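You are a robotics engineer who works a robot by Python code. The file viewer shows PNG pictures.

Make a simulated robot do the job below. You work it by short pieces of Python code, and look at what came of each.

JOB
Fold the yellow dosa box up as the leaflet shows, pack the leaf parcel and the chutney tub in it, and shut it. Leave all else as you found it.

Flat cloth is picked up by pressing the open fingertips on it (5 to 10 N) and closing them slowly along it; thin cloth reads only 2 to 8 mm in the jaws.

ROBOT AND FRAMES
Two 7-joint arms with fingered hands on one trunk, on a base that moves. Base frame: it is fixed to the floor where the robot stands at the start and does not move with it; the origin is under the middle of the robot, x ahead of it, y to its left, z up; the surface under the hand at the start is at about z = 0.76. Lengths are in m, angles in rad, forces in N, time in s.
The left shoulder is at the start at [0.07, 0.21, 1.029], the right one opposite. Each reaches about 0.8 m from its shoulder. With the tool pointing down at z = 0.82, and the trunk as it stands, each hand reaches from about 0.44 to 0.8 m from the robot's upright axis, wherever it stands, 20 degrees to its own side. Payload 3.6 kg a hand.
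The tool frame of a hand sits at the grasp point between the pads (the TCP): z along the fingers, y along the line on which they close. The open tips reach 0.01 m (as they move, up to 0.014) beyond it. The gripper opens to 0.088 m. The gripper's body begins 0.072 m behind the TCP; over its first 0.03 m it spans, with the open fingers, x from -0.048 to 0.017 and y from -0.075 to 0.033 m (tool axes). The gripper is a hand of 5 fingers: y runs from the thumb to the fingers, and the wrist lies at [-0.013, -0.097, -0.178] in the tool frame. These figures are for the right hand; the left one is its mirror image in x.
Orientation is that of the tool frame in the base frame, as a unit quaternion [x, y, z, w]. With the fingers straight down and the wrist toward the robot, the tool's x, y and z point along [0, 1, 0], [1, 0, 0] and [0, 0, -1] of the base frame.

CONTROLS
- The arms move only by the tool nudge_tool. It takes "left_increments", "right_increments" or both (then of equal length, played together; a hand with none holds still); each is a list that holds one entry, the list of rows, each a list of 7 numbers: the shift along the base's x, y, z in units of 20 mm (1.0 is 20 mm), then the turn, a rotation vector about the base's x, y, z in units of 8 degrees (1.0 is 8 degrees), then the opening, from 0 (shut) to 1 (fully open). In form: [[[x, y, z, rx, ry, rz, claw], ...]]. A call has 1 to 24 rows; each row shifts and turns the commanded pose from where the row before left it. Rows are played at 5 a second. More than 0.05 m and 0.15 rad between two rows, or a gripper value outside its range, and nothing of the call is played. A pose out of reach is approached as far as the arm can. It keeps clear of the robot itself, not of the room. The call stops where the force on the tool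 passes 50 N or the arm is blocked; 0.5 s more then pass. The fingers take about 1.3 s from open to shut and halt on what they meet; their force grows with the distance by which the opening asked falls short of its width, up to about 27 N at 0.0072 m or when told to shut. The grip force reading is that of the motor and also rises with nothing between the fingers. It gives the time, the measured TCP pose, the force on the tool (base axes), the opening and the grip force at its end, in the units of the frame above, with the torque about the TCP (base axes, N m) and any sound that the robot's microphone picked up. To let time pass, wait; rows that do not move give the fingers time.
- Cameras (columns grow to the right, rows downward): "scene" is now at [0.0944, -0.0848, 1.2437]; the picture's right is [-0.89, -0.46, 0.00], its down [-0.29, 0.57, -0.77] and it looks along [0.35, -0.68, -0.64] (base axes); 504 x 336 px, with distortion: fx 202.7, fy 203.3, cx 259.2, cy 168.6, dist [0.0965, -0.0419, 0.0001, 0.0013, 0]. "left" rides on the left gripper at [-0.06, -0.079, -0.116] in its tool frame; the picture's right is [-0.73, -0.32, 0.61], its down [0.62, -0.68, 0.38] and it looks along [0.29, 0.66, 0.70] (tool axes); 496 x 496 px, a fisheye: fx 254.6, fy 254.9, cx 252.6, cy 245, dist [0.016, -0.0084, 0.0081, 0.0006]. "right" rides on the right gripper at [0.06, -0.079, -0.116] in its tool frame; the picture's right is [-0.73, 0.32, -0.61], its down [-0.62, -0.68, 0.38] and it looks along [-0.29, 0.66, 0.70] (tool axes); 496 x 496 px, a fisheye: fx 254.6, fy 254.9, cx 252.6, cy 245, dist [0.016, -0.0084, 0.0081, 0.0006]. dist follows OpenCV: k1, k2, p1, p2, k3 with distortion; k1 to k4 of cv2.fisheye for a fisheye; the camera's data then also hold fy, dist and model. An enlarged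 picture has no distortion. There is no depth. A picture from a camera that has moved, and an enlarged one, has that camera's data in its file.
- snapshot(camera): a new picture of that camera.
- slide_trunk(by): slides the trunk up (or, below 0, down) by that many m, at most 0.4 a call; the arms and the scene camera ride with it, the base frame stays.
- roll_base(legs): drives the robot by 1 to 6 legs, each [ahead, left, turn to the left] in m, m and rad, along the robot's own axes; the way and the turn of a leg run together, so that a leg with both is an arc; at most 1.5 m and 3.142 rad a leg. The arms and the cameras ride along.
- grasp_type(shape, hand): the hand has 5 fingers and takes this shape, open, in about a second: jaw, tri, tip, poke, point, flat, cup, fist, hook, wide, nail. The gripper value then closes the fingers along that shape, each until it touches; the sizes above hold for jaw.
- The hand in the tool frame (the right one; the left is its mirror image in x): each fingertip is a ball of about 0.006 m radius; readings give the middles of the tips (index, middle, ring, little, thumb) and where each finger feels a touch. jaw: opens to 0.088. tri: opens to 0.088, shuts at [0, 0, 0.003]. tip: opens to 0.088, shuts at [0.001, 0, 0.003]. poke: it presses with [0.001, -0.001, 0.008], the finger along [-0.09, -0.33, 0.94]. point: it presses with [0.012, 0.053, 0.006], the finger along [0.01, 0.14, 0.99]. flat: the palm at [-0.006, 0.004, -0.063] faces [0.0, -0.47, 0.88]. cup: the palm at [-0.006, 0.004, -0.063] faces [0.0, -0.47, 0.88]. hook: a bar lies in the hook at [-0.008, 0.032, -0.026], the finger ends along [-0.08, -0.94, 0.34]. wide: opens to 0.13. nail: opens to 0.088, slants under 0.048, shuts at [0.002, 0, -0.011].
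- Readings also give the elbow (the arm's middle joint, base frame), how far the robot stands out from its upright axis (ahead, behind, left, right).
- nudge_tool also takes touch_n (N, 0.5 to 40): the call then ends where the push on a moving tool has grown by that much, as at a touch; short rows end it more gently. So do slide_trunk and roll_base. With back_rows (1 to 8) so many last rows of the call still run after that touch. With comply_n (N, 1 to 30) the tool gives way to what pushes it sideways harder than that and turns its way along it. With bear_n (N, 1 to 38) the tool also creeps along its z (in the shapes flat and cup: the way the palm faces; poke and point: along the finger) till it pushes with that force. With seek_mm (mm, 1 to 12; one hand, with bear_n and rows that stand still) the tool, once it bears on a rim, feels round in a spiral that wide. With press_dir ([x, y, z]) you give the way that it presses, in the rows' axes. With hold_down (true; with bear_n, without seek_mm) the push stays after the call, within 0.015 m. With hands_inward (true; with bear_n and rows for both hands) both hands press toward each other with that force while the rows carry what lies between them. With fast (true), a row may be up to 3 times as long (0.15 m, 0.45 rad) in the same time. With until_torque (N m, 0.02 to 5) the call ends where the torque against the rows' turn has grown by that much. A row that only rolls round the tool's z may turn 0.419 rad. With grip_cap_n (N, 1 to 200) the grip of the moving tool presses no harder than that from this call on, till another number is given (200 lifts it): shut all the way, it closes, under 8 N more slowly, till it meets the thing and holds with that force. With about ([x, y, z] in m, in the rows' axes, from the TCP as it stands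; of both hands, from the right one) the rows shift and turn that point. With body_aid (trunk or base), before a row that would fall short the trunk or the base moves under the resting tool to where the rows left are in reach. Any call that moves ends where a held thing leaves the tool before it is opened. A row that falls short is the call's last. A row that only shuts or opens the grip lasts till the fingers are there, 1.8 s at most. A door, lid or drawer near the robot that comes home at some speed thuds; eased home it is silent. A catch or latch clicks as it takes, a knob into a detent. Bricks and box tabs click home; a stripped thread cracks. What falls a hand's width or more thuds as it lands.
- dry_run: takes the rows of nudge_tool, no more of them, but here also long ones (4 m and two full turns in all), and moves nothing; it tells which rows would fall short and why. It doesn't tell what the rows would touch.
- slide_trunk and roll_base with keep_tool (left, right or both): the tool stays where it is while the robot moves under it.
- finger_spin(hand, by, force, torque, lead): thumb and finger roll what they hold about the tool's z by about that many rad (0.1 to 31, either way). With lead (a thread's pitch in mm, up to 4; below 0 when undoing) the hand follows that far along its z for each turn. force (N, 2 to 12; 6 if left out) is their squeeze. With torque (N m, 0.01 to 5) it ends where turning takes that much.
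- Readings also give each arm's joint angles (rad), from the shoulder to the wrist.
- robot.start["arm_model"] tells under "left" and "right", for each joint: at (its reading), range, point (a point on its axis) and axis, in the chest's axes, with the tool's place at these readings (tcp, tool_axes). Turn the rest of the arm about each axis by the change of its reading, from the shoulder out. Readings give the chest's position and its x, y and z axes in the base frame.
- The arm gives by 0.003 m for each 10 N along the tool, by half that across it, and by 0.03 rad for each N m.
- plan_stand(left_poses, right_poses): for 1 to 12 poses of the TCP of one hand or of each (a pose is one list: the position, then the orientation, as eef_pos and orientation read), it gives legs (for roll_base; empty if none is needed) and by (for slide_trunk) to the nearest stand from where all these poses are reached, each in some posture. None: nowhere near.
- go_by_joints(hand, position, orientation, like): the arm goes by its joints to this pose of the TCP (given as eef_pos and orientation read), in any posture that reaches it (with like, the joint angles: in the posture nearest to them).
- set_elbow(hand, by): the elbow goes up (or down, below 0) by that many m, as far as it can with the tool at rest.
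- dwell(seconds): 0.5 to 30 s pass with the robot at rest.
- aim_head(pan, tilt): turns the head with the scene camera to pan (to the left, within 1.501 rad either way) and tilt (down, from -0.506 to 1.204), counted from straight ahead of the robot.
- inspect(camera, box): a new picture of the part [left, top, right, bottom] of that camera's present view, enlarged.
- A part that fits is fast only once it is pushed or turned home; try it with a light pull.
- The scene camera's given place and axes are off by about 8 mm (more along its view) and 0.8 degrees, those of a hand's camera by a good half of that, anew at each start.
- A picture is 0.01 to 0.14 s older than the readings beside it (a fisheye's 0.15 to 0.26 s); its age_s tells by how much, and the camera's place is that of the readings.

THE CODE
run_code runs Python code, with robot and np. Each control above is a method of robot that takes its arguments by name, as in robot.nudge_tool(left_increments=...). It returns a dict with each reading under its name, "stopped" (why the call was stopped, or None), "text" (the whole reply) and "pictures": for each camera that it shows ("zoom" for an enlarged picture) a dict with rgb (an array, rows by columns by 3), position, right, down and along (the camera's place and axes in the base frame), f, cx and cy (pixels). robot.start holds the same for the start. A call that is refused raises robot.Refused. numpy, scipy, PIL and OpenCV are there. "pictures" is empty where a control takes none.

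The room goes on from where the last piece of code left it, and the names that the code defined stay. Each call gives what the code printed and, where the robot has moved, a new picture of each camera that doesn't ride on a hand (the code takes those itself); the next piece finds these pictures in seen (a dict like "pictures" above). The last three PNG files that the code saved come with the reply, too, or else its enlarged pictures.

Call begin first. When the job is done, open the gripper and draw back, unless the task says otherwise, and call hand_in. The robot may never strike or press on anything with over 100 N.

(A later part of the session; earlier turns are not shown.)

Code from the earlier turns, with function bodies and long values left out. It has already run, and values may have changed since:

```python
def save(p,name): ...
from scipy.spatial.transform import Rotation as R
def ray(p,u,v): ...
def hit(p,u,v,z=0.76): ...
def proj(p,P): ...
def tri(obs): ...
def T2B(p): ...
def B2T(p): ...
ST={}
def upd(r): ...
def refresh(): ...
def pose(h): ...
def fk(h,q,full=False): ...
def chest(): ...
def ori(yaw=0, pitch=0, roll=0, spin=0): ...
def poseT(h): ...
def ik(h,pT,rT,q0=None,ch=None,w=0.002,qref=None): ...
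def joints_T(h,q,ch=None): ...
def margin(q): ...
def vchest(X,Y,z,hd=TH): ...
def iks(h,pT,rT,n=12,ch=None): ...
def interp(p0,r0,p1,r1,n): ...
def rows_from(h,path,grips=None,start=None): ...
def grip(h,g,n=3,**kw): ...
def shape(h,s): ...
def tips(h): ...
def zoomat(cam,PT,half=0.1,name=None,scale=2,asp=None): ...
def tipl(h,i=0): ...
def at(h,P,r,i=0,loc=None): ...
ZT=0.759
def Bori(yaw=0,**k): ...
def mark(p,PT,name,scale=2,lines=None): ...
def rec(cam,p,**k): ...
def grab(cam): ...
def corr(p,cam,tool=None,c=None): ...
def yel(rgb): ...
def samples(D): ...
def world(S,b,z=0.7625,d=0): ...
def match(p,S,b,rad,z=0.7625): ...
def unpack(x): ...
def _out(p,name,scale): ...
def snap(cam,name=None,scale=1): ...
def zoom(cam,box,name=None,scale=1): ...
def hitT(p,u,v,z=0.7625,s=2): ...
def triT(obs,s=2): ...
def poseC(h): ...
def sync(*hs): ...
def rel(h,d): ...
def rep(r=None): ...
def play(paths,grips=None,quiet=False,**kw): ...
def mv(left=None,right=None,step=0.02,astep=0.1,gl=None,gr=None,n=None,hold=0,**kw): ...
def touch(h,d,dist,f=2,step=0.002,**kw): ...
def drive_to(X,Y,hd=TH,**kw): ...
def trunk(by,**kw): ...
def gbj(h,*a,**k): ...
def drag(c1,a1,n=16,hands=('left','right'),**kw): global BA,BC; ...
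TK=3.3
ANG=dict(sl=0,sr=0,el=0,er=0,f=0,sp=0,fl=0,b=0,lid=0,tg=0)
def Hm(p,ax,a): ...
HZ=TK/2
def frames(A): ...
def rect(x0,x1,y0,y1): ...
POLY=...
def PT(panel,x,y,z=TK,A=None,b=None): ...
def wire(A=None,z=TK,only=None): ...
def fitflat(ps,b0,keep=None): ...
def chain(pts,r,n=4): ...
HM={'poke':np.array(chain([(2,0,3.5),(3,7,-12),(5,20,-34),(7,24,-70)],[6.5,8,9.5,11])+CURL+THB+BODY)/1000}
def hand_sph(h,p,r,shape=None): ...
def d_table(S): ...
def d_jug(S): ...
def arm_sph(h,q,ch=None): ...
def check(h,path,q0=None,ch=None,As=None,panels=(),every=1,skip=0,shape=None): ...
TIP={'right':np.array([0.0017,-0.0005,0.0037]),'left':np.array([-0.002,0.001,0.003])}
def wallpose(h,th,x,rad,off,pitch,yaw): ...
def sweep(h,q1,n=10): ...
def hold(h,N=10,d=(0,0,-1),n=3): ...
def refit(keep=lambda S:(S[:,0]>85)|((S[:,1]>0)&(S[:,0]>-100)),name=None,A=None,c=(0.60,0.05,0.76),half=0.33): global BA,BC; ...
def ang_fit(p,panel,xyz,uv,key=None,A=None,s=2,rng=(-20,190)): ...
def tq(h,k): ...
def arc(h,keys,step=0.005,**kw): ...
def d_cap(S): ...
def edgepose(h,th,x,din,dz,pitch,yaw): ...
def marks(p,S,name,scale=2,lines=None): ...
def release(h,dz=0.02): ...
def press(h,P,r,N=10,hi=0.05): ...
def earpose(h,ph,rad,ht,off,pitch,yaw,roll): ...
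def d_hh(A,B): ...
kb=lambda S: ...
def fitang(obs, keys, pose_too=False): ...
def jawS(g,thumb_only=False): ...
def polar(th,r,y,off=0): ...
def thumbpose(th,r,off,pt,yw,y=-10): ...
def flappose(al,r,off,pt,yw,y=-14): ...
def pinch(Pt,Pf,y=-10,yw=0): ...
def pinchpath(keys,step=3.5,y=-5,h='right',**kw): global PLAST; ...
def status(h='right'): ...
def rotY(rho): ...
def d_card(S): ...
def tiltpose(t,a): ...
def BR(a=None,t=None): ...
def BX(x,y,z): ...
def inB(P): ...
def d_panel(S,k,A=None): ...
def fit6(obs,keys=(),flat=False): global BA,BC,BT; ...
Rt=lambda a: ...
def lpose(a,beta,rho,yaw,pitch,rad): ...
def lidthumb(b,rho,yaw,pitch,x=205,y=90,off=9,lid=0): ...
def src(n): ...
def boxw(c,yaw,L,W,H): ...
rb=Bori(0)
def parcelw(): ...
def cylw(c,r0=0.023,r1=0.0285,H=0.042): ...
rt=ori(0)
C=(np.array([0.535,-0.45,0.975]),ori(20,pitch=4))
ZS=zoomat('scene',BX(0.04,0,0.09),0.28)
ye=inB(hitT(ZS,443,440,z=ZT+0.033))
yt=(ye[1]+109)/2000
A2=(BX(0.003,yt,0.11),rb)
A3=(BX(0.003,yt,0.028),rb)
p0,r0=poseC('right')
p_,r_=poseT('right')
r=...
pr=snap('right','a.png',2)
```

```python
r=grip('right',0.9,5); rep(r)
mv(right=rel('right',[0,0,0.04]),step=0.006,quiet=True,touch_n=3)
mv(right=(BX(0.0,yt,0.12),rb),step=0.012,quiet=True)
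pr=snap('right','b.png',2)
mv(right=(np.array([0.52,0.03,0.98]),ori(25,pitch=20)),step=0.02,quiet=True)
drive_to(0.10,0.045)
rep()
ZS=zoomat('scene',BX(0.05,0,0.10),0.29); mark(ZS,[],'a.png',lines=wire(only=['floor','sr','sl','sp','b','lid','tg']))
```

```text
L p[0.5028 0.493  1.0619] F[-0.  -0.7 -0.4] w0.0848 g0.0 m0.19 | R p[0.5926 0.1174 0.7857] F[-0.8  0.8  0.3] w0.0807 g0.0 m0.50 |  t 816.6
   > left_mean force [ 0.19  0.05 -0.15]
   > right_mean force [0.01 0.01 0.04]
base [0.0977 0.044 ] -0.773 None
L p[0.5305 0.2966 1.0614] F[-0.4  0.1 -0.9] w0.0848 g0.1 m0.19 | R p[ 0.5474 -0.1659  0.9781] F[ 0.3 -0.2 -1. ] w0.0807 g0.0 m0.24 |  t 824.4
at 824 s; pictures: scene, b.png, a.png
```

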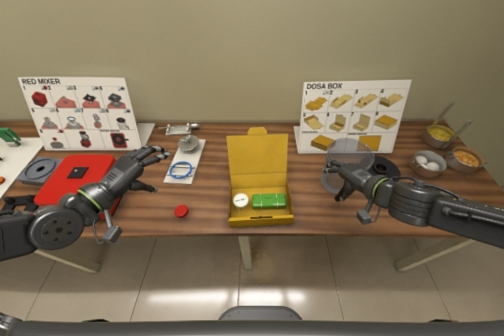

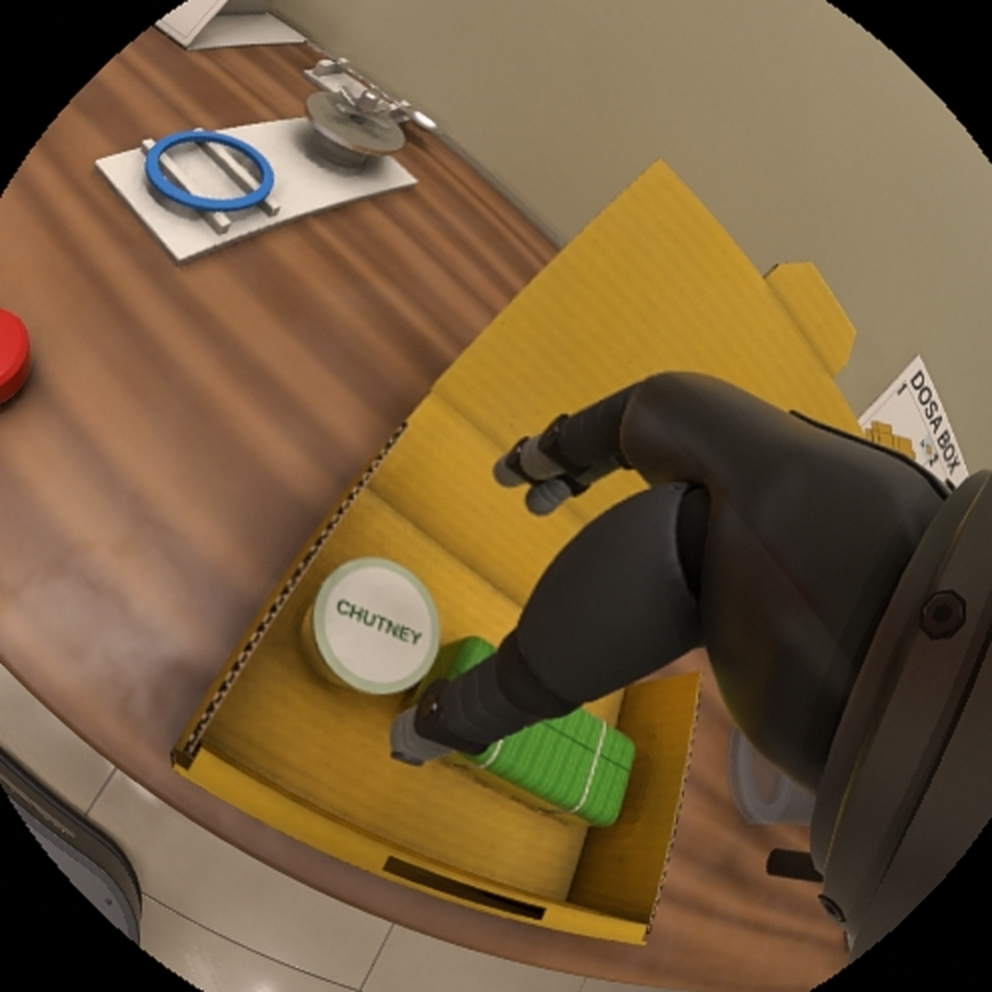

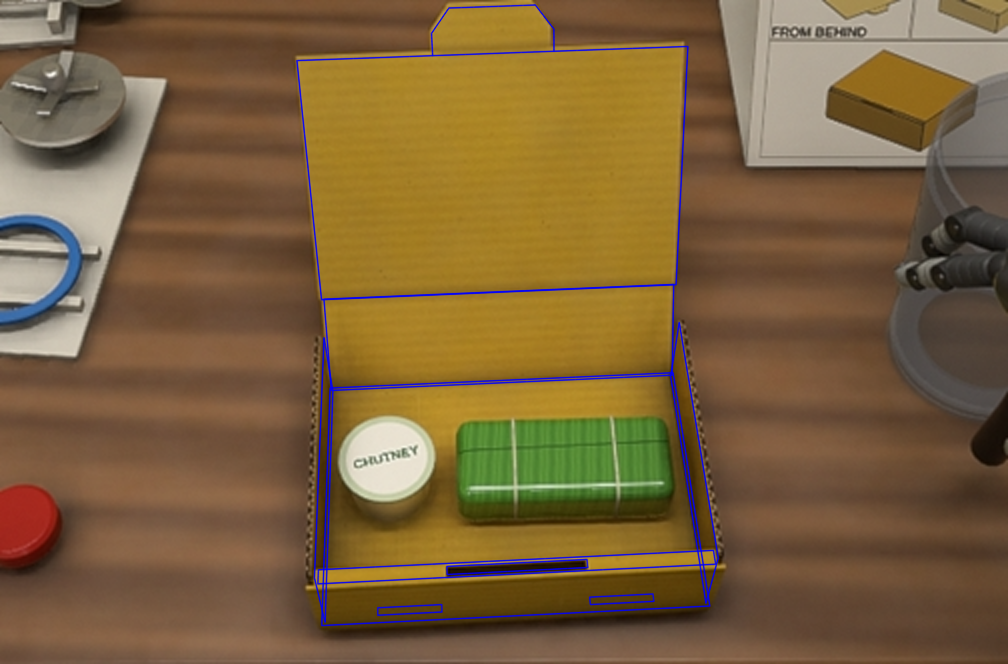

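```python
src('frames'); print(HZ,TK,POLY['tg'],POLY['lid'],POLY['sp'])
ZL=zoomat('left',PT('lid',250,0),0.17); mark(ZL,[],'a.png',lines=wire(only=['sl','sr','b','lid','tg']))
ZR=zoomat('right',PT('lid',250,0),0.17); mark(ZR,[],'b.png',lines=wire(only=['sl','sr','b','lid','tg']))
print(np.round(HM['poke']*1000).astype(int).tolist())
print(np.round(HM['jaw0']*1000).astype(int).tolist())
```

```text
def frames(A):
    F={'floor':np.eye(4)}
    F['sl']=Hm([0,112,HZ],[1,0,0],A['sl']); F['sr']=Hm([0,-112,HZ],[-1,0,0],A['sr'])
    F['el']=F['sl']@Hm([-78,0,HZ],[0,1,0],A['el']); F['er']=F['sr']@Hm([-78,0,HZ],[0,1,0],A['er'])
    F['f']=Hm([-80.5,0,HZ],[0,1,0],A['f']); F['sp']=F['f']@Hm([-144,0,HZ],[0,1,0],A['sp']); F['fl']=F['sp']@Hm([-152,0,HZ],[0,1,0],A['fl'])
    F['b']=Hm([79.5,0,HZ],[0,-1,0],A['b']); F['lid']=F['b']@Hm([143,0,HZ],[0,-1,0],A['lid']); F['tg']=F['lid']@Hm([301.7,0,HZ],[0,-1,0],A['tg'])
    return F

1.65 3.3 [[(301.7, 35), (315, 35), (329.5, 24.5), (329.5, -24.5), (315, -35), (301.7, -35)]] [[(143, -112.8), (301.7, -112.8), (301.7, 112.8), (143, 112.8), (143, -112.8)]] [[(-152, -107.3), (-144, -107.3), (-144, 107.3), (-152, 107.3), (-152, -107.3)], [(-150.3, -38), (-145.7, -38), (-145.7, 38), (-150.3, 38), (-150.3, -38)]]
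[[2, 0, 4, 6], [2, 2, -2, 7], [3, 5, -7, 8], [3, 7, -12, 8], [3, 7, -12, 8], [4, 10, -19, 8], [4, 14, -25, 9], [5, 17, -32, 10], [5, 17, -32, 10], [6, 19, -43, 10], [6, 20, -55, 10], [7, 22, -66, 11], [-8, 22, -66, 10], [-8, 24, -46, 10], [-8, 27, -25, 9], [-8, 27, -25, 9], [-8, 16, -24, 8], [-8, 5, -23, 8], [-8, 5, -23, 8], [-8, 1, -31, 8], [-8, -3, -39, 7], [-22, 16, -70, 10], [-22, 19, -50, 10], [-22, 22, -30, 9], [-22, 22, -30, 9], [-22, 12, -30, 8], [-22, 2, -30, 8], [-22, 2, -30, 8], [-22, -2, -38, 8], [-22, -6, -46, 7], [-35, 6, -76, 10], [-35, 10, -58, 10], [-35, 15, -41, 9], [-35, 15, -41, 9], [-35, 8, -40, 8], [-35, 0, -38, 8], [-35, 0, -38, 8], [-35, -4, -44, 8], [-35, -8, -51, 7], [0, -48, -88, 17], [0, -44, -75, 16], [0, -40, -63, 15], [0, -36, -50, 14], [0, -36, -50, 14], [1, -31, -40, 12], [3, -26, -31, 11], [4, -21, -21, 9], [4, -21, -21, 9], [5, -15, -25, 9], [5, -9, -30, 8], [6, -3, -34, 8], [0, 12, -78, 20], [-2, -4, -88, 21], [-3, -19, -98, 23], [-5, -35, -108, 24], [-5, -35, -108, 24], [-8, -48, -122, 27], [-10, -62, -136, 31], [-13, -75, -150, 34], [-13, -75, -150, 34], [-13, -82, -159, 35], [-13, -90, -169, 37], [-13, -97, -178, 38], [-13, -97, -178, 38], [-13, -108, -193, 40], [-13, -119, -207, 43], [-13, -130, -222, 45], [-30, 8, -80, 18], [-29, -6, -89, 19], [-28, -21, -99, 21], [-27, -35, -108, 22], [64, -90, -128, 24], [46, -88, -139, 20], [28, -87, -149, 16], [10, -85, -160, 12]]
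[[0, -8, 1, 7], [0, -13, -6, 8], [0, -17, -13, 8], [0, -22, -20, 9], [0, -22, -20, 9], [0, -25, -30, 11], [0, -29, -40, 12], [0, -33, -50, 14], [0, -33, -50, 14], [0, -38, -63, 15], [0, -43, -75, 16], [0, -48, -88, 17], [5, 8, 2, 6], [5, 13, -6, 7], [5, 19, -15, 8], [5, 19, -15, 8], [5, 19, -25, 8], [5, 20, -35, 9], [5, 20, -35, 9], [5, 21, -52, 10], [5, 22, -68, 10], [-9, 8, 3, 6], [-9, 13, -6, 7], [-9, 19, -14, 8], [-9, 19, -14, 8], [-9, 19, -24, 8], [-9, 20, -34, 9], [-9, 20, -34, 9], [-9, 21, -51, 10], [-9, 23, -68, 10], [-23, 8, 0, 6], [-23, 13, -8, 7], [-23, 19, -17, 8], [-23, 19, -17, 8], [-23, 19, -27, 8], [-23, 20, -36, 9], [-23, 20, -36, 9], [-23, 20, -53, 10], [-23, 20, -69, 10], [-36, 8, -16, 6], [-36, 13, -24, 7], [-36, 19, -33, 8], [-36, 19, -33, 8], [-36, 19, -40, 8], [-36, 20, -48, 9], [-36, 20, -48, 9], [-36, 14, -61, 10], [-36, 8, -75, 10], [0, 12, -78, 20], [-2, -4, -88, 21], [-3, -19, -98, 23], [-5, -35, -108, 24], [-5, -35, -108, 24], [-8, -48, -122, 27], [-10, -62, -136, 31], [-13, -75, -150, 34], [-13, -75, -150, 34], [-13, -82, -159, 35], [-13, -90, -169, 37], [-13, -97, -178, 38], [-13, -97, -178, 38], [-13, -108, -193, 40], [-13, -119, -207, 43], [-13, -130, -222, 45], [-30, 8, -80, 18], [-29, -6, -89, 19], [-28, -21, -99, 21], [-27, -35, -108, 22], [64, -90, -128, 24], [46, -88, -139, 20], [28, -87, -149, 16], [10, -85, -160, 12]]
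at 824 s; pictures: a.png, b.png
```

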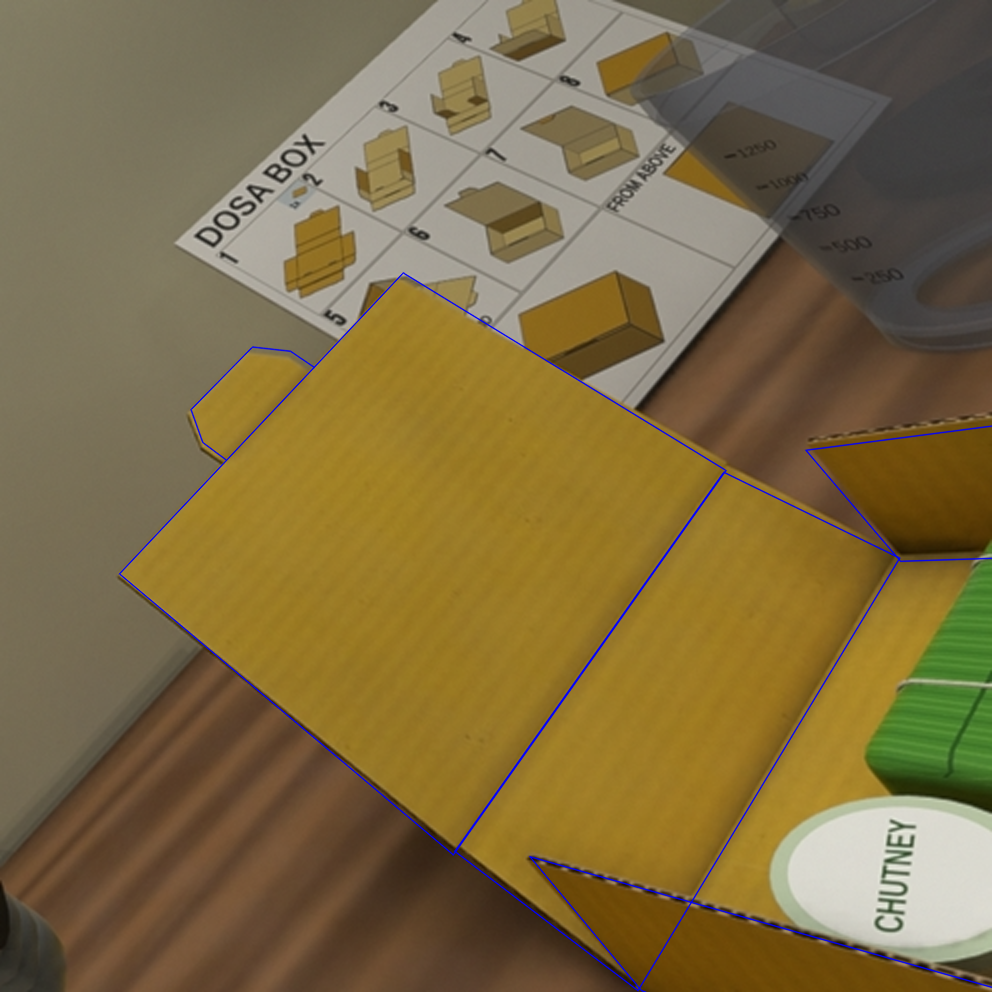

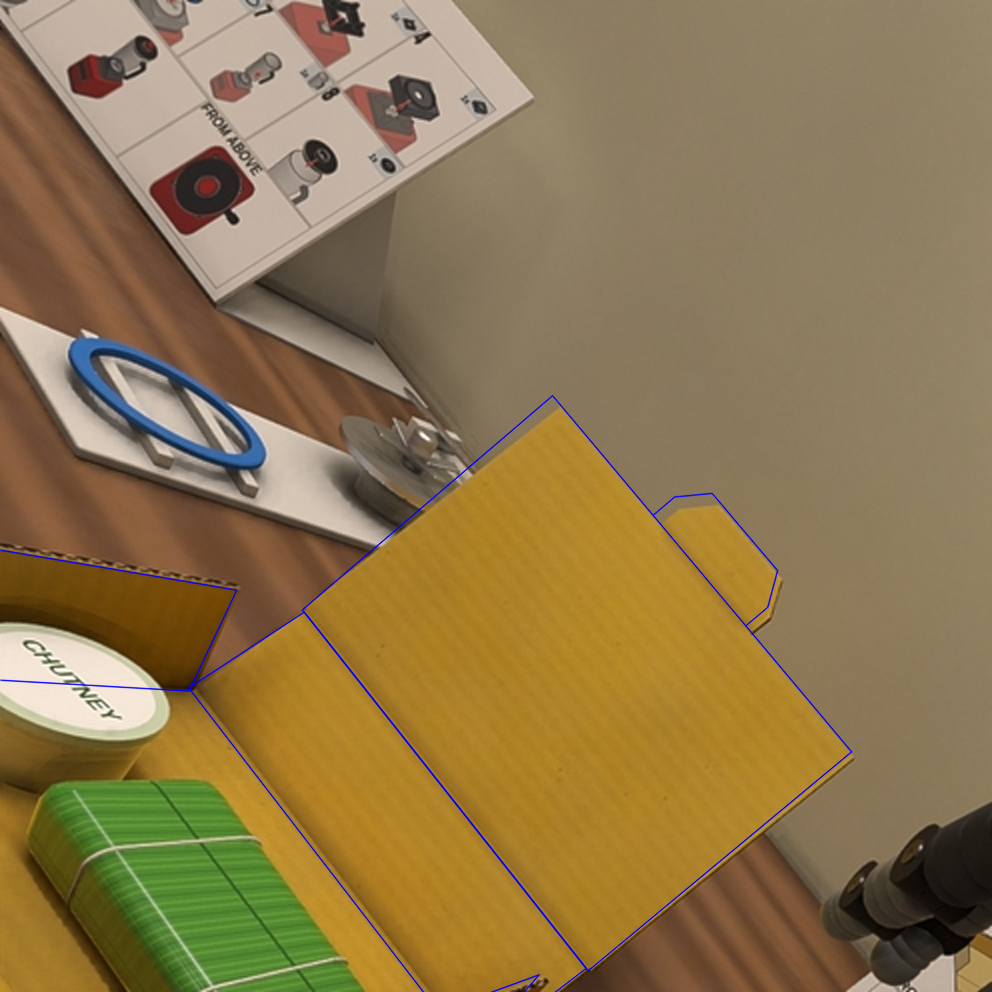

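```python
obs=[(ZS,'lid',(301.7,112.8,TK),(297,59)),(ZS,'lid',(301.7,-112.8,TK),(686,44)),(ZS,'lid',(143,112.8,TK),(319,299)),(ZS,'lid',(143,-112.8,TK),(677,285)),
(ZS,'sl',(78,173.7,HZ),(318,337)),(ZS,'sr',(78,-173.7,HZ),(683,322)),(ZS,'f',(-143,113,0),(306,587)),(ZS,'f',(-143,-113,0),(725,566)),
(ZL,'lid',(301.7,112.8,TK),(119,576)),(ZL,'lid',(301.7,-112.8,TK),(403,276)),(ZL,'lid',(143,112.8,TK),(455,851)),(ZL,'lid',(143,-112.8,TK),(728,466)),(ZL,'sl',(78,173.7,HZ),(530,857)),(ZL,'sr',(78,-173.7,HZ),(809,441)),
(ZR,'lid',(301.7,112.8,TK),(561,408)),(ZR,'lid',(301.7,-112.8,TK),(853,757)),(ZR,'lid',(143,112.8,TK),(302,612)),(ZR,'lid',(143,-112.8,TK),(588,971)),(ZR,'sl',(78,173.7,HZ),(237,586))]
fit6(obs,('b','lid'),flat=True)
def lidR(A=None):
    F=frames(dict(ANG,**(A or {})))['lid']; return BR().as_matrix()@F[:3,:3]   # cols: u, Y, n
def forkL(phi,y=58,d=12,off=0,back=0,A=None):
    M=lidR(A); u,Y,n=M.T; f=np.radians(phi)
    z=-u*np.cos(f)-Y*np.sin(f); yv=-n; x=np.cross(yv,z)
    return (PT('lid',301.7-d,y,HZ,A)+n*off-z*back,R.from_matrix(np.c_[x,yv,z]))
def tgpt(a,s=19,y=5,r=6): return PT('tg',301.7+s,y,-r,dict(tg=a))
ch=vchest(0.13,0.045,1.27)
qnL=np.array([0.6,0.9,-0.8,1.5,0.1,-0.3,0.7])
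for phi in(30,45,60):
    print('phi',phi); check('left',[forkL(phi,back=0.04),forkL(phi)],q0=qnL,ch=ch,shape='jaw0')
for r in (Bori(20,pitch=5,roll=20),Bori(0,pitch=10,roll=30),Bori(0,pitch=0,roll=35)):
    print('R')
    for a in(0,45,90,135):
        t=at('right',tgpt(a),r,loc=TIP['right'])
        check('right',[t],ch=ch,As=[dict(tg=a)],panels=('tg','lid'),skip=1,shape='poke')
        print('    hh',[int(1000*d_hh(hand_sph('right',*t,'poke'),hand_sph('left',*forkL(phi),'jaw0'))) for phi in(30,45,60)])
```

```text
box [0.5906 0.0444] yaw 2.4 z 0.0 tilt,roll [0. 0.] {'b': 57.1, 'lid': 6.8} err [3.7 1.9 3.4 0.1 3.9 0.7 1.1 1.9 1.2 3.2 1.1 1.6 1.8 4.1 3.3 0.7 1.5 1.7 2.9]
phi 30
0 [0.781 0.13  0.977] e0,0.00 m0.07 tab197(30) jug327  [ 1.   0.2 -0.6  0.8  0.9 -1.3  0.6]
1 [0.767 0.11  0.946] e0,0.00 m0.11 tab166(30) jug302  [ 0.9  0.2 -0.6  0.9  0.9 -1.3  0.6]
phi 45
0 [0.778 0.138 0.971] e0,0.00 m0.19 tab187(30) jug334  [ 0.9  0.3 -0.5  0.9  1.1 -1.2  0.7]
1 [0.767 0.11  0.946] e0,0.00 m0.24 tab162(30) jug303  [ 0.9  0.2 -0.6  1.   1.1 -1.2  0.7]
phi 60
0 [0.774 0.145 0.964] e0,0.00 m0.31 tab174(39) jug339  [ 0.8  0.3 -0.4  1.   1.3 -1.1  0.7]
1 [0.767 0.11  0.946] e0,0.00 m0.37 tab156(39) jug303  [ 0.7  0.3 -0.5  1.   1.2 -1.   0.7]
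R
0 [0.791 0.055 0.973] e0,0.00 m0.66 tab205(0) jug159 tg:-1(2) lid:19(1) [ 1.1  0.3 -1.2  1.1  1.1 -0.8  0.4]
    hh [43, 43, 42]
0 [0.776 0.054 0.98 ] e0,0.00 m0.66 tab212(0) jug163 tg:3(1) lid:19(1) [ 1.1  0.3 -1.2  1.2  1.1 -0.8  0.5]
    hh [45, 45, 45]
0 [0.762 0.054 0.975] e0,0.00 m0.67 tab207(0) jug161 tg:5(1) lid:15(1) [ 1.1  0.4 -1.3  1.3  1.1 -0.7  0.6]
    hh [43, 43, 43]
0 [0.755 0.054 0.96 ] e0,0.00 m0.70 tab192(0) jug153 tg:3(1) lid:10(1) [ 1.1  0.4 -1.3  1.3  1.  -0.7  0.6]
    hh [39, 39, 39]
R
0 [0.789 0.054 0.973] e0,0.00 m0.73 tab205(0) jug143 tg:-3(2) lid:18(1) [ 1.1  0.4 -1.3  1.3  0.6 -0.7  1.3]
    hh [43, 43, 43]
0 [0.775 0.054 0.979] e0,0.00 m0.68 tab212(0) jug146 tg:2(1) lid:18(1) [ 1.1  0.4 -1.3  1.4  0.5 -0.7  1.4]
    hh [45, 45, 45]
0 [0.76  0.053 0.974] e0,0.00 m0.66 tab207(0) jug142 tg:5(1) lid:15(1) [ 1.   0.4 -1.3  1.5  0.5 -0.8  1.4]
    hh [43, 43, 43]
0 [0.754 0.053 0.96 ] e0,0.00 m0.67 tab192(0) jug133 tg:3(1) lid:11(1) [ 1.   0.4 -1.3  1.5  0.5 -0.7  1.4]
    hh [40, 39, 39]
R
0 [0.79  0.054 0.972] e0,0.00 m0.74 tab205(0) jug146 tg:-3(26) lid:18(1) [ 1.1  0.3 -1.2  1.1  1.  -0.7  0.9]
    hh [43, 43, 43]
0 [0.776 0.054 0.979] e0,0.00 m0.73 tab212(0) jug150 tg:3(1) lid:18(1) [ 1.1  0.4 -1.3  1.3  1.  -0.7  1. ]
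    hh [45, 45, 45]
0 [0.761 0.053 0.974] e0,0.00 m0.74 tab207(0) jug147 tg:5(1) lid:14(1) [ 1.1  0.4 -1.3  1.3  0.9 -0.7  1.1]
    hh [43, 43, 43]
0 [0.754 0.053 0.96 ] e0,0.00 m0.76 tab192(0) jug137 tg:3(1) lid:6(23) [ 1.1  0.4 -1.3  1.3  0.9 -0.7  1.2]
    hh [40, 39, 39]
at 824 s; pictures: none, as the robot has not moved
```

```python
W=(np.array([0.60,-0.06,1.04]),Bori(10,pitch=20,roll=22))
mv(right=W,step=0.02,quiet=True)
shape('right','poke'); grip('right',1.0,1,grip_cap_n=200)
drive_to(0.13,0.045)
p0,r0=poseC('left')
S=forkL(45,back=0.05)
mid=(S[0]+[-0.08,0.04,0.05],interp(p0,r0,*S,3)[1][1])
check('left',interp(p0,r0,*mid,3)+interp(*mid,*S,3),panels=('lid','tg'),shape='jaw5')
```

```text
base [0.1288 0.048 ] -0.751 None
0 [0.606 0.265 1.051] e0,0.00 m0.02 tab268(0) jug462 lid:190(21) tg:234(12) [ 1.4  1.4 -1.9  2.2  2.8  0.4 -1.2]
1 [0.653 0.225 1.039] e4,0.02 m0.02 tab264(0) jug420 lid:128(21) tg:171(12) [ 2.   1.  -2.5  2.   2.8  0.3 -0.6]
2 [0.701 0.186 1.027] e5,0.04 m0.02 tab249(30) jug380 lid:71(21) tg:109(12) [ 2.   0.7 -2.5  1.7  2.8  0.1 -0.1]
3 [0.727 0.172 1.011] e0,0.00 m0.02 tab226(30) jug367 lid:38(21) tg:81(12) [ 1.9  0.6 -2.5  1.5  2.8 -0.1  0.1]
4 [0.754 0.159 0.994] e0,0.00 m0.02 tab205(30) jug353 lid:14(30) tg:61(12) [ 1.8  0.5 -2.4  1.3  2.8 -0.3  0.2]
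5 [0.781 0.146 0.977] e0,0.00 m0.02 tab184(30) jug340 lid:23(30) tg:54(12) [ 1.6  0.4 -2.3  0.9  2.8 -0.6  0.3]
at 830 s; pictures: scene
```

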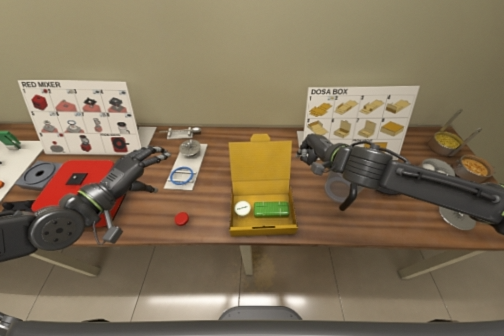

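```python
print(np.round(ST['left_joint angles'],2),np.round(ST['right_joint angles'],2))
M1=(np.array([0.68,0.25,1.03]),forkL(60)[1]*R.identity())
M1=(M1[0],interp(p0,r0,*S,4)[2][1])
q1,e,er=ik('left',*M1,q0=np.array([0.8,0.6,-0.6,1.4,0.9,-0.8,0.7])); print(np.round(q1,2),e,er)
print(sweep('left',q1))
check('left',interp(*M1,*S,4),q0=q1,panels=('lid','tg'),shape='jaw5')
```

```text
[-0.17  1.73 -0.56  2.32  1.78  0.57 -0.5 ] [ 0.95  1.   -1.27  2.22  0.35 -0.87  1.48]
[ 0.62  0.87 -0.56  1.75  1.24 -1.05  0.74] 1.1785149720525137e-05 7.110210846047182e-06
[([0.56, 0.3, 1.06], 294, 508), ([0.57, 0.3, 1.06], 287, 500), ([0.58, 0.29, 1.05], 280, 493), ([0.59, 0.29, 1.04], 272, 487), ([0.61, 0.29, 1.03], 266, 481), ([0.62, 0.28, 1.03], 260, 476), ([0.64, 0.28, 1.02], 257, 470), ([0.65, 0.27, 1.02], 256, 463), ([0.67, 0.26, 1.03], 258, 454), ([0.68, 0.25, 1.03], 262, 444)]
0 [0.705 0.224 1.017] e0,0.00 m0.31 tab231(30) jug416 lid:78(12) tg:137(12) [ 0.7  0.7 -0.6  1.6  1.2 -1.1  0.8]
1 [0.73  0.198 1.004] e0,0.00 m0.28 tab215(30) jug391 lid:43(12) tg:103(12) [ 0.8  0.6 -0.7  1.4  1.2 -1.1  0.8]
2 [0.756 0.172 0.991] e0,0.00 m0.26 tab199(30) jug365 lid:16(21) tg:74(12) [ 0.9  0.5 -0.7  1.2  1.2 -1.2  0.7]
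3 [0.781 0.146 0.977] e0,0.00 m0.25 tab184(30) jug340 lid:23(30) tg:54(12) [ 1.   0.3 -0.7  0.9  1.2 -1.2  0.7]
at 830 s; pictures: none, as the robot has not moved
```

```python
grip('left',0.45,2)
gbj('left',*M1,like=q1)
sync('left')
mv(left=(S[0]+[-0.005,0,0.018],S[1]),step=0.015,quiet=True)
mv(left=forkL(45,back=0.03),step=0.008,hold=2)
F=frames(ANG)['lid']
def inP(k,P,A=None): return (np.linalg.inv(frames(dict(ANG,**(A or {})))[k])@np.r_[inB(P),1])[:3]
print([np.round(inP('lid',t),1).tolist() for t in tips('left')])
pl=snap('left'); mark(pl,tips('left'),'a.png',lines=wire(only=['sl','sr','b','lid','tg']))
ZR=zoomat('right',PT('lid',300,30),0.09); mark(ZR,tips('left'),'b.png',lines=wire(only=['lid','tg']))
```

```text
left gbj None [0.6796 0.2494 1.0303] [ 0.607  0.874 -0.553  1.765  1.246 -1.054  0.74 ]
L p[0.7759 0.1331 0.963 ] F[-0.  -0.1 -0.8] w0.0398 g0.0 m0.27 | R p[ 0.6352 -0.0519  1.0411] F[-0.1 -0.2  0.4] w0.0 g0.0 m0.28 |  t 840.4
   > left_mean force [ 0.06  0.1  -0.08]
   > right_mean force [ 0.02  0.09 -0.16]
[[311.5, 75.2, -24.4], [300.9, 84.9, -26.1], [292.4, 96.1, -26.4], [292.2, 112.3, -26.8], [308.1, 79.3, 26.3]]
at 840 s; pictures: scene, a.png, b.png
```

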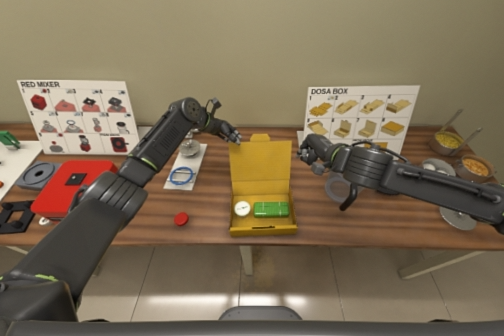

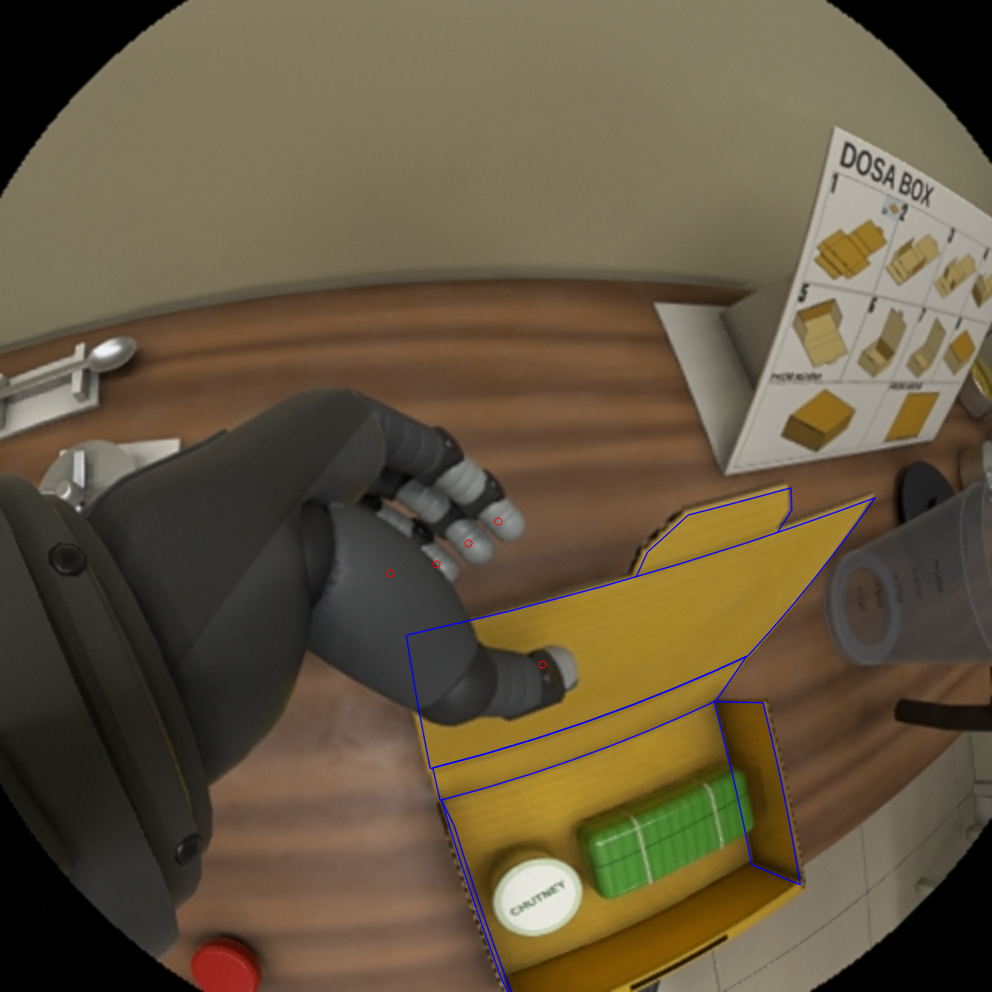

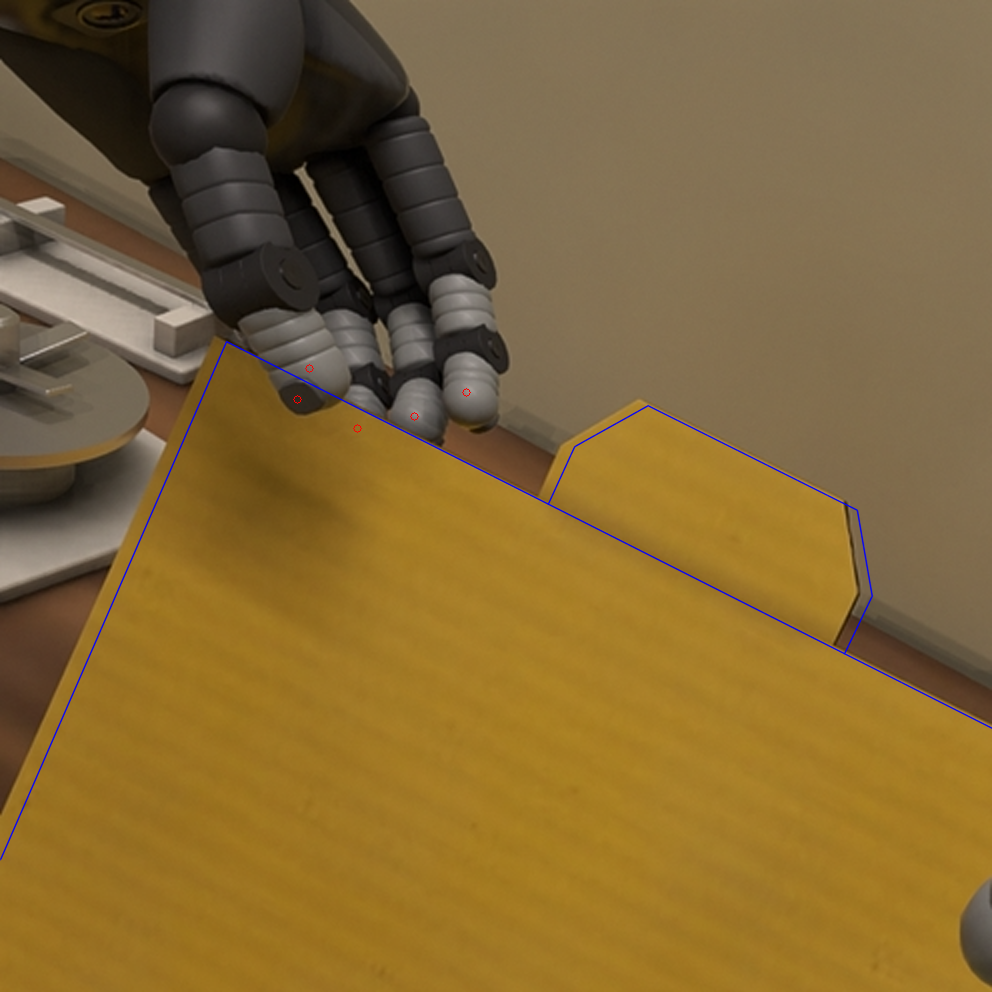

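```python
FK=forkL(45,y=58,d=10)
mv(left=FK,step=0.005,hold=2,touch_n=3)
gs=[0.38,0.31,0.25,0.19,0.14,0.10,0.06,0.02,0.02,0.02,0.02]
p0,r0=poseC('left')
r=play({'left':[(p0,r0)]*len(gs)},{'left':gs})
print([np.round(inP('lid',t),1).tolist() for t in tips('left')])
pl=zoomat('left',PT('lid',300,20),0.12); mark(pl,tips('left'),'a.png',lines=wire(only=['sl','sr','b','lid','tg']))
```

```text
L p[0.7667 0.1115 0.9489] F[ 0.2  0.1 -0.2] w0.0398 g0.1 m0.31 | R p[ 0.6352 -0.0519  1.0411] F[-0.2 -0.3 -0.5] w0.0 g0.1 m0.28 |  t 842.5
   > left_mean force [ 0.1  -0.09 -0.36]
   > right_mean force [ 0.17 -0.14  0.24]
L p[0.7668 0.1116 0.949 ] F[0.6 0.7 0.6] w0.0049 g12.4 m0.31 | R p[ 0.6357 -0.0522  1.0414] F[ 0.4 -0.2 -0.8] w0.0 g0.1 m0.28 |  t 846.7
   > left_mean force [0.13 0.   0.01]
   > left_touch: [[-0.0064, 0.0034, 0.003], [0.0094, 0.0031, 0.0024], [0.0231, 0.0013, 0.0002], [0.0356, 0.0015, -0.0098], [-0.001, -0.0001, 0.0012]]
   > right_mean force [-0.02  0.01  0.  ]
[[295.1, 54.1, -4.2], [284.9, 65.8, -3.9], [275.1, 76.7, -3.0], [274.1, 92.2, -2.9], [293.1, 59.2, 6.7]]
at 847 s; pictures: scene, a.png
```

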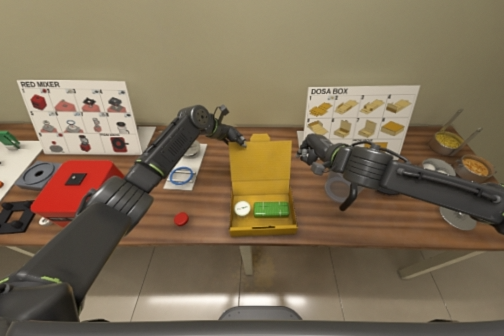

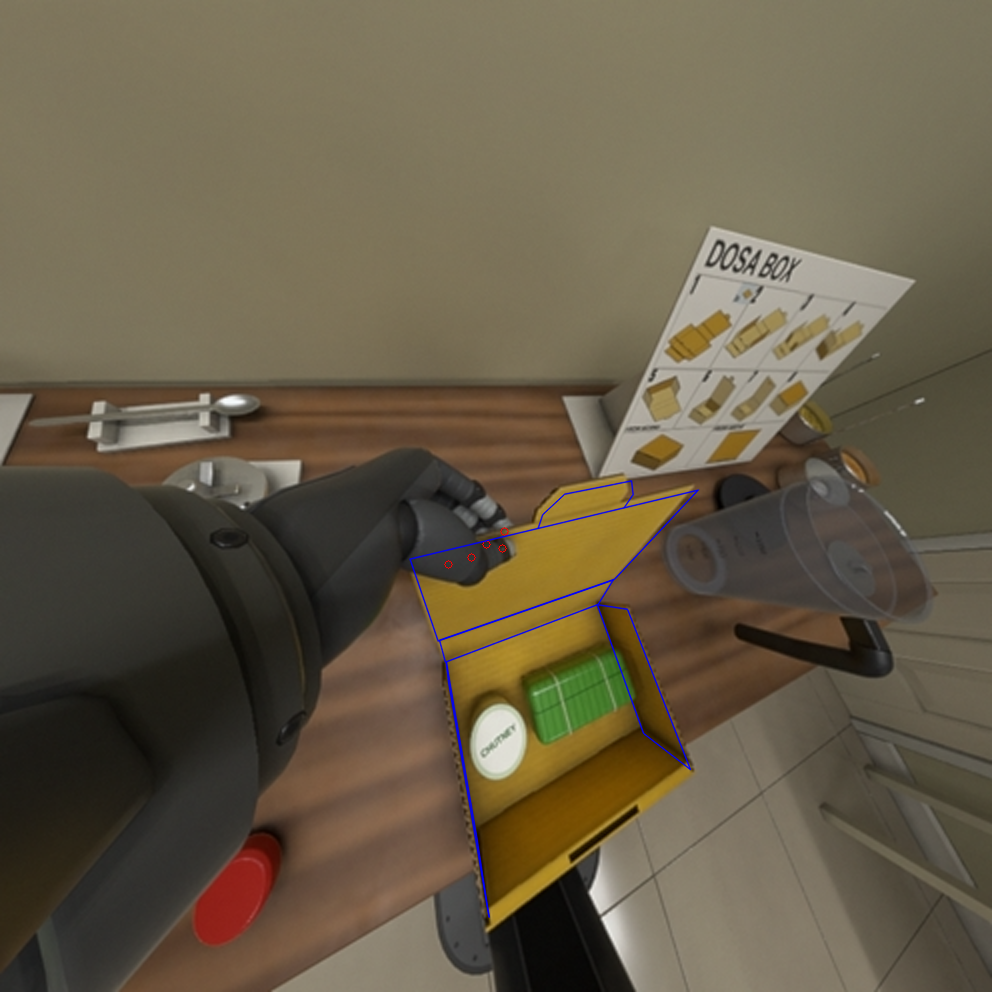

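```python
def tgpose(a,s=19,y=6,r=6): return at('right',tgpt(a,s,y,r),Bori(8,pitch=-2+max(0,a-20)/115*47,roll=20),loc=TIP['right'])
P0=tgpose(0,r=20)
ab=(P0[0]+[0,0,0.055],P0[1])
p0,r0=poseC('right')
path=interp(p0,r0,*ab,4)+interp(*ab,*P0,2)
check('right',path,panels=('tg','lid'))
LS=hand_sph('left',*poseT('left'),'jaw0'); LA=np.vstack([LS,arm_sph('left',np.array(ST['left_joint angles']))])
print([int(1000*d_hh(hand_sph('right',*t),LA)) for t in path+[tgpose(a) for a in(0,45,90,135,145)]])
q=check('right',path[-1:]+[tgpose(a) for a in(0,30,60,90,120,140)],As=[dict(tg=a) for a in(0,0,30,60,90,120,140)],panels=('tg','lid'),skip=1)
```

```text
0 [ 0.677 -0.025  1.037] e0,0.00 m0.50 tab269(0) jug161 tg:120(0) lid:118(0) [ 1.1  0.8 -1.3  2.   0.6 -0.9  1.3]
1 [0.719 0.002 1.032] e0,0.00 m0.54 tab264(0) jug181 tg:76(0) lid:84(0) [ 1.2  0.7 -1.3  1.8  0.8 -0.9  1.2]
2 [0.761 0.029 1.027] e0,0.00 m0.53 tab259(0) jug199 tg:42(0) lid:62(0) [ 1.2  0.5 -1.3  1.5  0.9 -0.9  1. ]
3 [0.803 0.056 1.022] e0,0.00 m0.51 tab254(0) jug207 tg:35(0) lid:62(0) [ 1.3  0.3 -1.3  1.1  1.1 -0.9  0.7]
4 [0.803 0.056 0.994] e0,0.00 m0.56 tab226(0) jug192 tg:12(0) lid:38(0) [ 1.2  0.3 -1.3  1.   1.1 -0.9  0.7]
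5 [0.803 0.056 0.967] e0,0.00 m0.61 tab199(0) jug176 tg:-2(46) lid:22(0) [ 1.2  0.2 -1.3  1.   1.1 -0.8  0.7]
[161, 121, 91, 70, 57, 44, 42, 44, 43, 40, 40]
0 [0.803 0.056 0.967] e0,0.00 m0.55 tab199(0) jug168 tg:-2(46) lid:24(46) [ 1.1  0.2 -1.2  1.   1.  -0.9  0.6]
1 [0.79  0.056 0.973] e0,0.00 m0.52 tab205(0) jug167 tg:-0(1) lid:19(1) [ 1.1  0.3 -1.2  1.1  1.  -0.9  0.7]
2 [0.781 0.055 0.979] e0,0.00 m0.53 tab211(0) jug160 tg:2(1) lid:19(1) [ 1.1  0.3 -1.2  1.2  0.8 -0.9  0.8]
3 [0.77  0.055 0.979] e0,0.00 m0.57 tab211(0) jug136 tg:4(1) lid:18(1) [ 0.9  0.4 -1.1  1.5  0.4 -0.8  1.1]
4 [0.76  0.054 0.974] e0,0.00 m0.62 tab207(0) jug115 tg:4(1) lid:17(1) [ 0.7  0.4 -1.   1.6  0.  -0.8  1.3]
5 [0.753 0.054 0.965] e0,0.00 m0.72 tab198(0) jug111 tg:5(1) lid:15(1) [ 0.6  0.3 -0.9  1.6 -0.4 -0.7  1.5]
6 [0.752 0.054 0.958] e0,0.00 m0.66 tab190(46) jug113 tg:5(1) lid:13(1) [ 0.5  0.3 -0.9  1.5 -0.8 -0.6  1.7]
at 847 s; pictures: none, as the robot has not moved
```

```python
P0=tgpose(0,s=21,r=12)
ab=(P0[0]+[0,0,0.055],P0[1])
check('right',interp(*ab,*P0,4),panels=('tg','lid'))
mv(right=ab,step=0.015,quiet=True)
mv(right=P0,step=0.005,hold=2,touch_n=2.5)
print(np.round(inP('tg',tips('right')[0]),1))
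def lookT(name='a.png',box=(200,200,370,370)):
    global PLZ
    PLZ=zoom('left',box); mark(PLZ,tips('right')[:1],name,lines=wire(only=['sl','sr','b','lid','tg']))
lookT()
```

```text
0 [0.797 0.056 1.013] e0,0.00 m0.45 tab245(0) jug189 tg:24(0) lid:52(0) [ 1.2  0.3 -1.2  1.1  1.  -1.   0.7]
1 [0.797 0.056 1.   ] e0,0.00 m0.48 tab232(0) jug182 tg:12(0) lid:40(0) [ 1.2  0.3 -1.2  1.1  1.  -0.9  0.7]
2 [0.797 0.056 0.986] e0,0.00 m0.50 tab218(0) jug175 tg:2(0) lid:28(0) [ 1.2  0.2 -1.2  1.1  1.  -0.9  0.7]
3 [0.797 0.056 0.972] e0,0.00 m0.53 tab204(0) jug169 tg:5(46) lid:18(0) [ 1.1  0.2 -1.2  1.   1.  -0.9  0.7]
L p[0.7669 0.1124 0.9476] F[ 0.6 -0.2  1.1] w0.0028 g9.3 m0.31 | R p[0.7953 0.0559 0.9714] F[ 0.4 -0.4  0.3] w0.0 g0.1 m0.62 |  t 853.4
   > left_mean force [0.1  0.27 0.42]
   > left_touch: [[-0.0055, 0.0033, 0.0032], [0.0087, 0.0016, 0.0034], [0.0234, 0.0011, -0.0004], [0.0356, 0.0027, -0.0101], [-0.0001, 0.0004, 0.0014]]
   > right_mean force [0.33 0.2  0.29]
[322.3   6.3 -11.8]
at 853 s; pictures: scene, a.png
```

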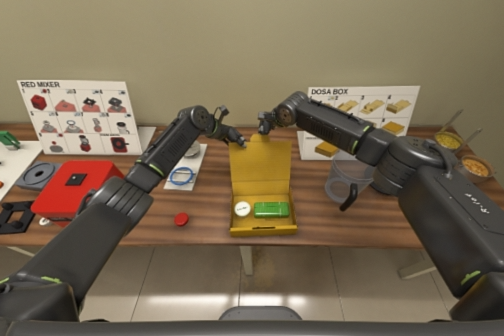

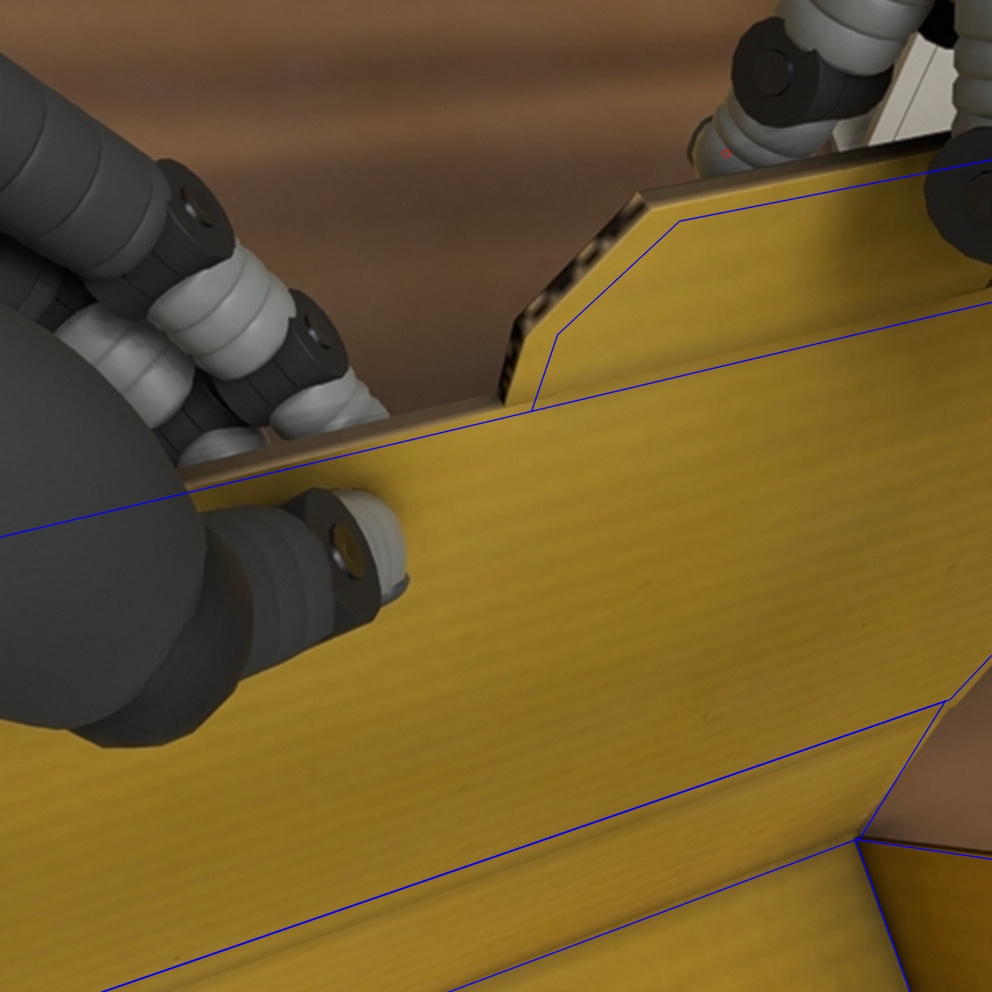

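```python
arc('right',[tgpose(a,s=19.5,y=8) for a in range(0,56,11)],step=0.002,hold=3)
print(np.round(inP('tg',tips('right')[0],dict(tg=55)),1))
ANG['tg']=55; lookT()
```

```text
L p[0.7666 0.1124 0.948 ] F[-1.9  0.3  2.3] w0.0012 g3.6 m0.31 | R p[0.7698 0.0574 0.9816] F[ 1.6 -0.1 -0.6] w0.0 g0.0 m0.64 |  t 858.5
   > left_mean force [-2.42  0.09  2.41]
   > left_touch: [[-0.0059, 0.0005, 0.0033], -, [0.0231, 0.0002, -0.0004], -, [-0.0001, -0.0038, 0.0019]]
   > right_mean force [ 3.36 -0.25 -0.17]
   > right_touch: [[0.0018, -0.0056, 0.0027], -, -, -, -]
[325.8   8.2  -4.3]
at 858 s; pictures: scene, a.png
```

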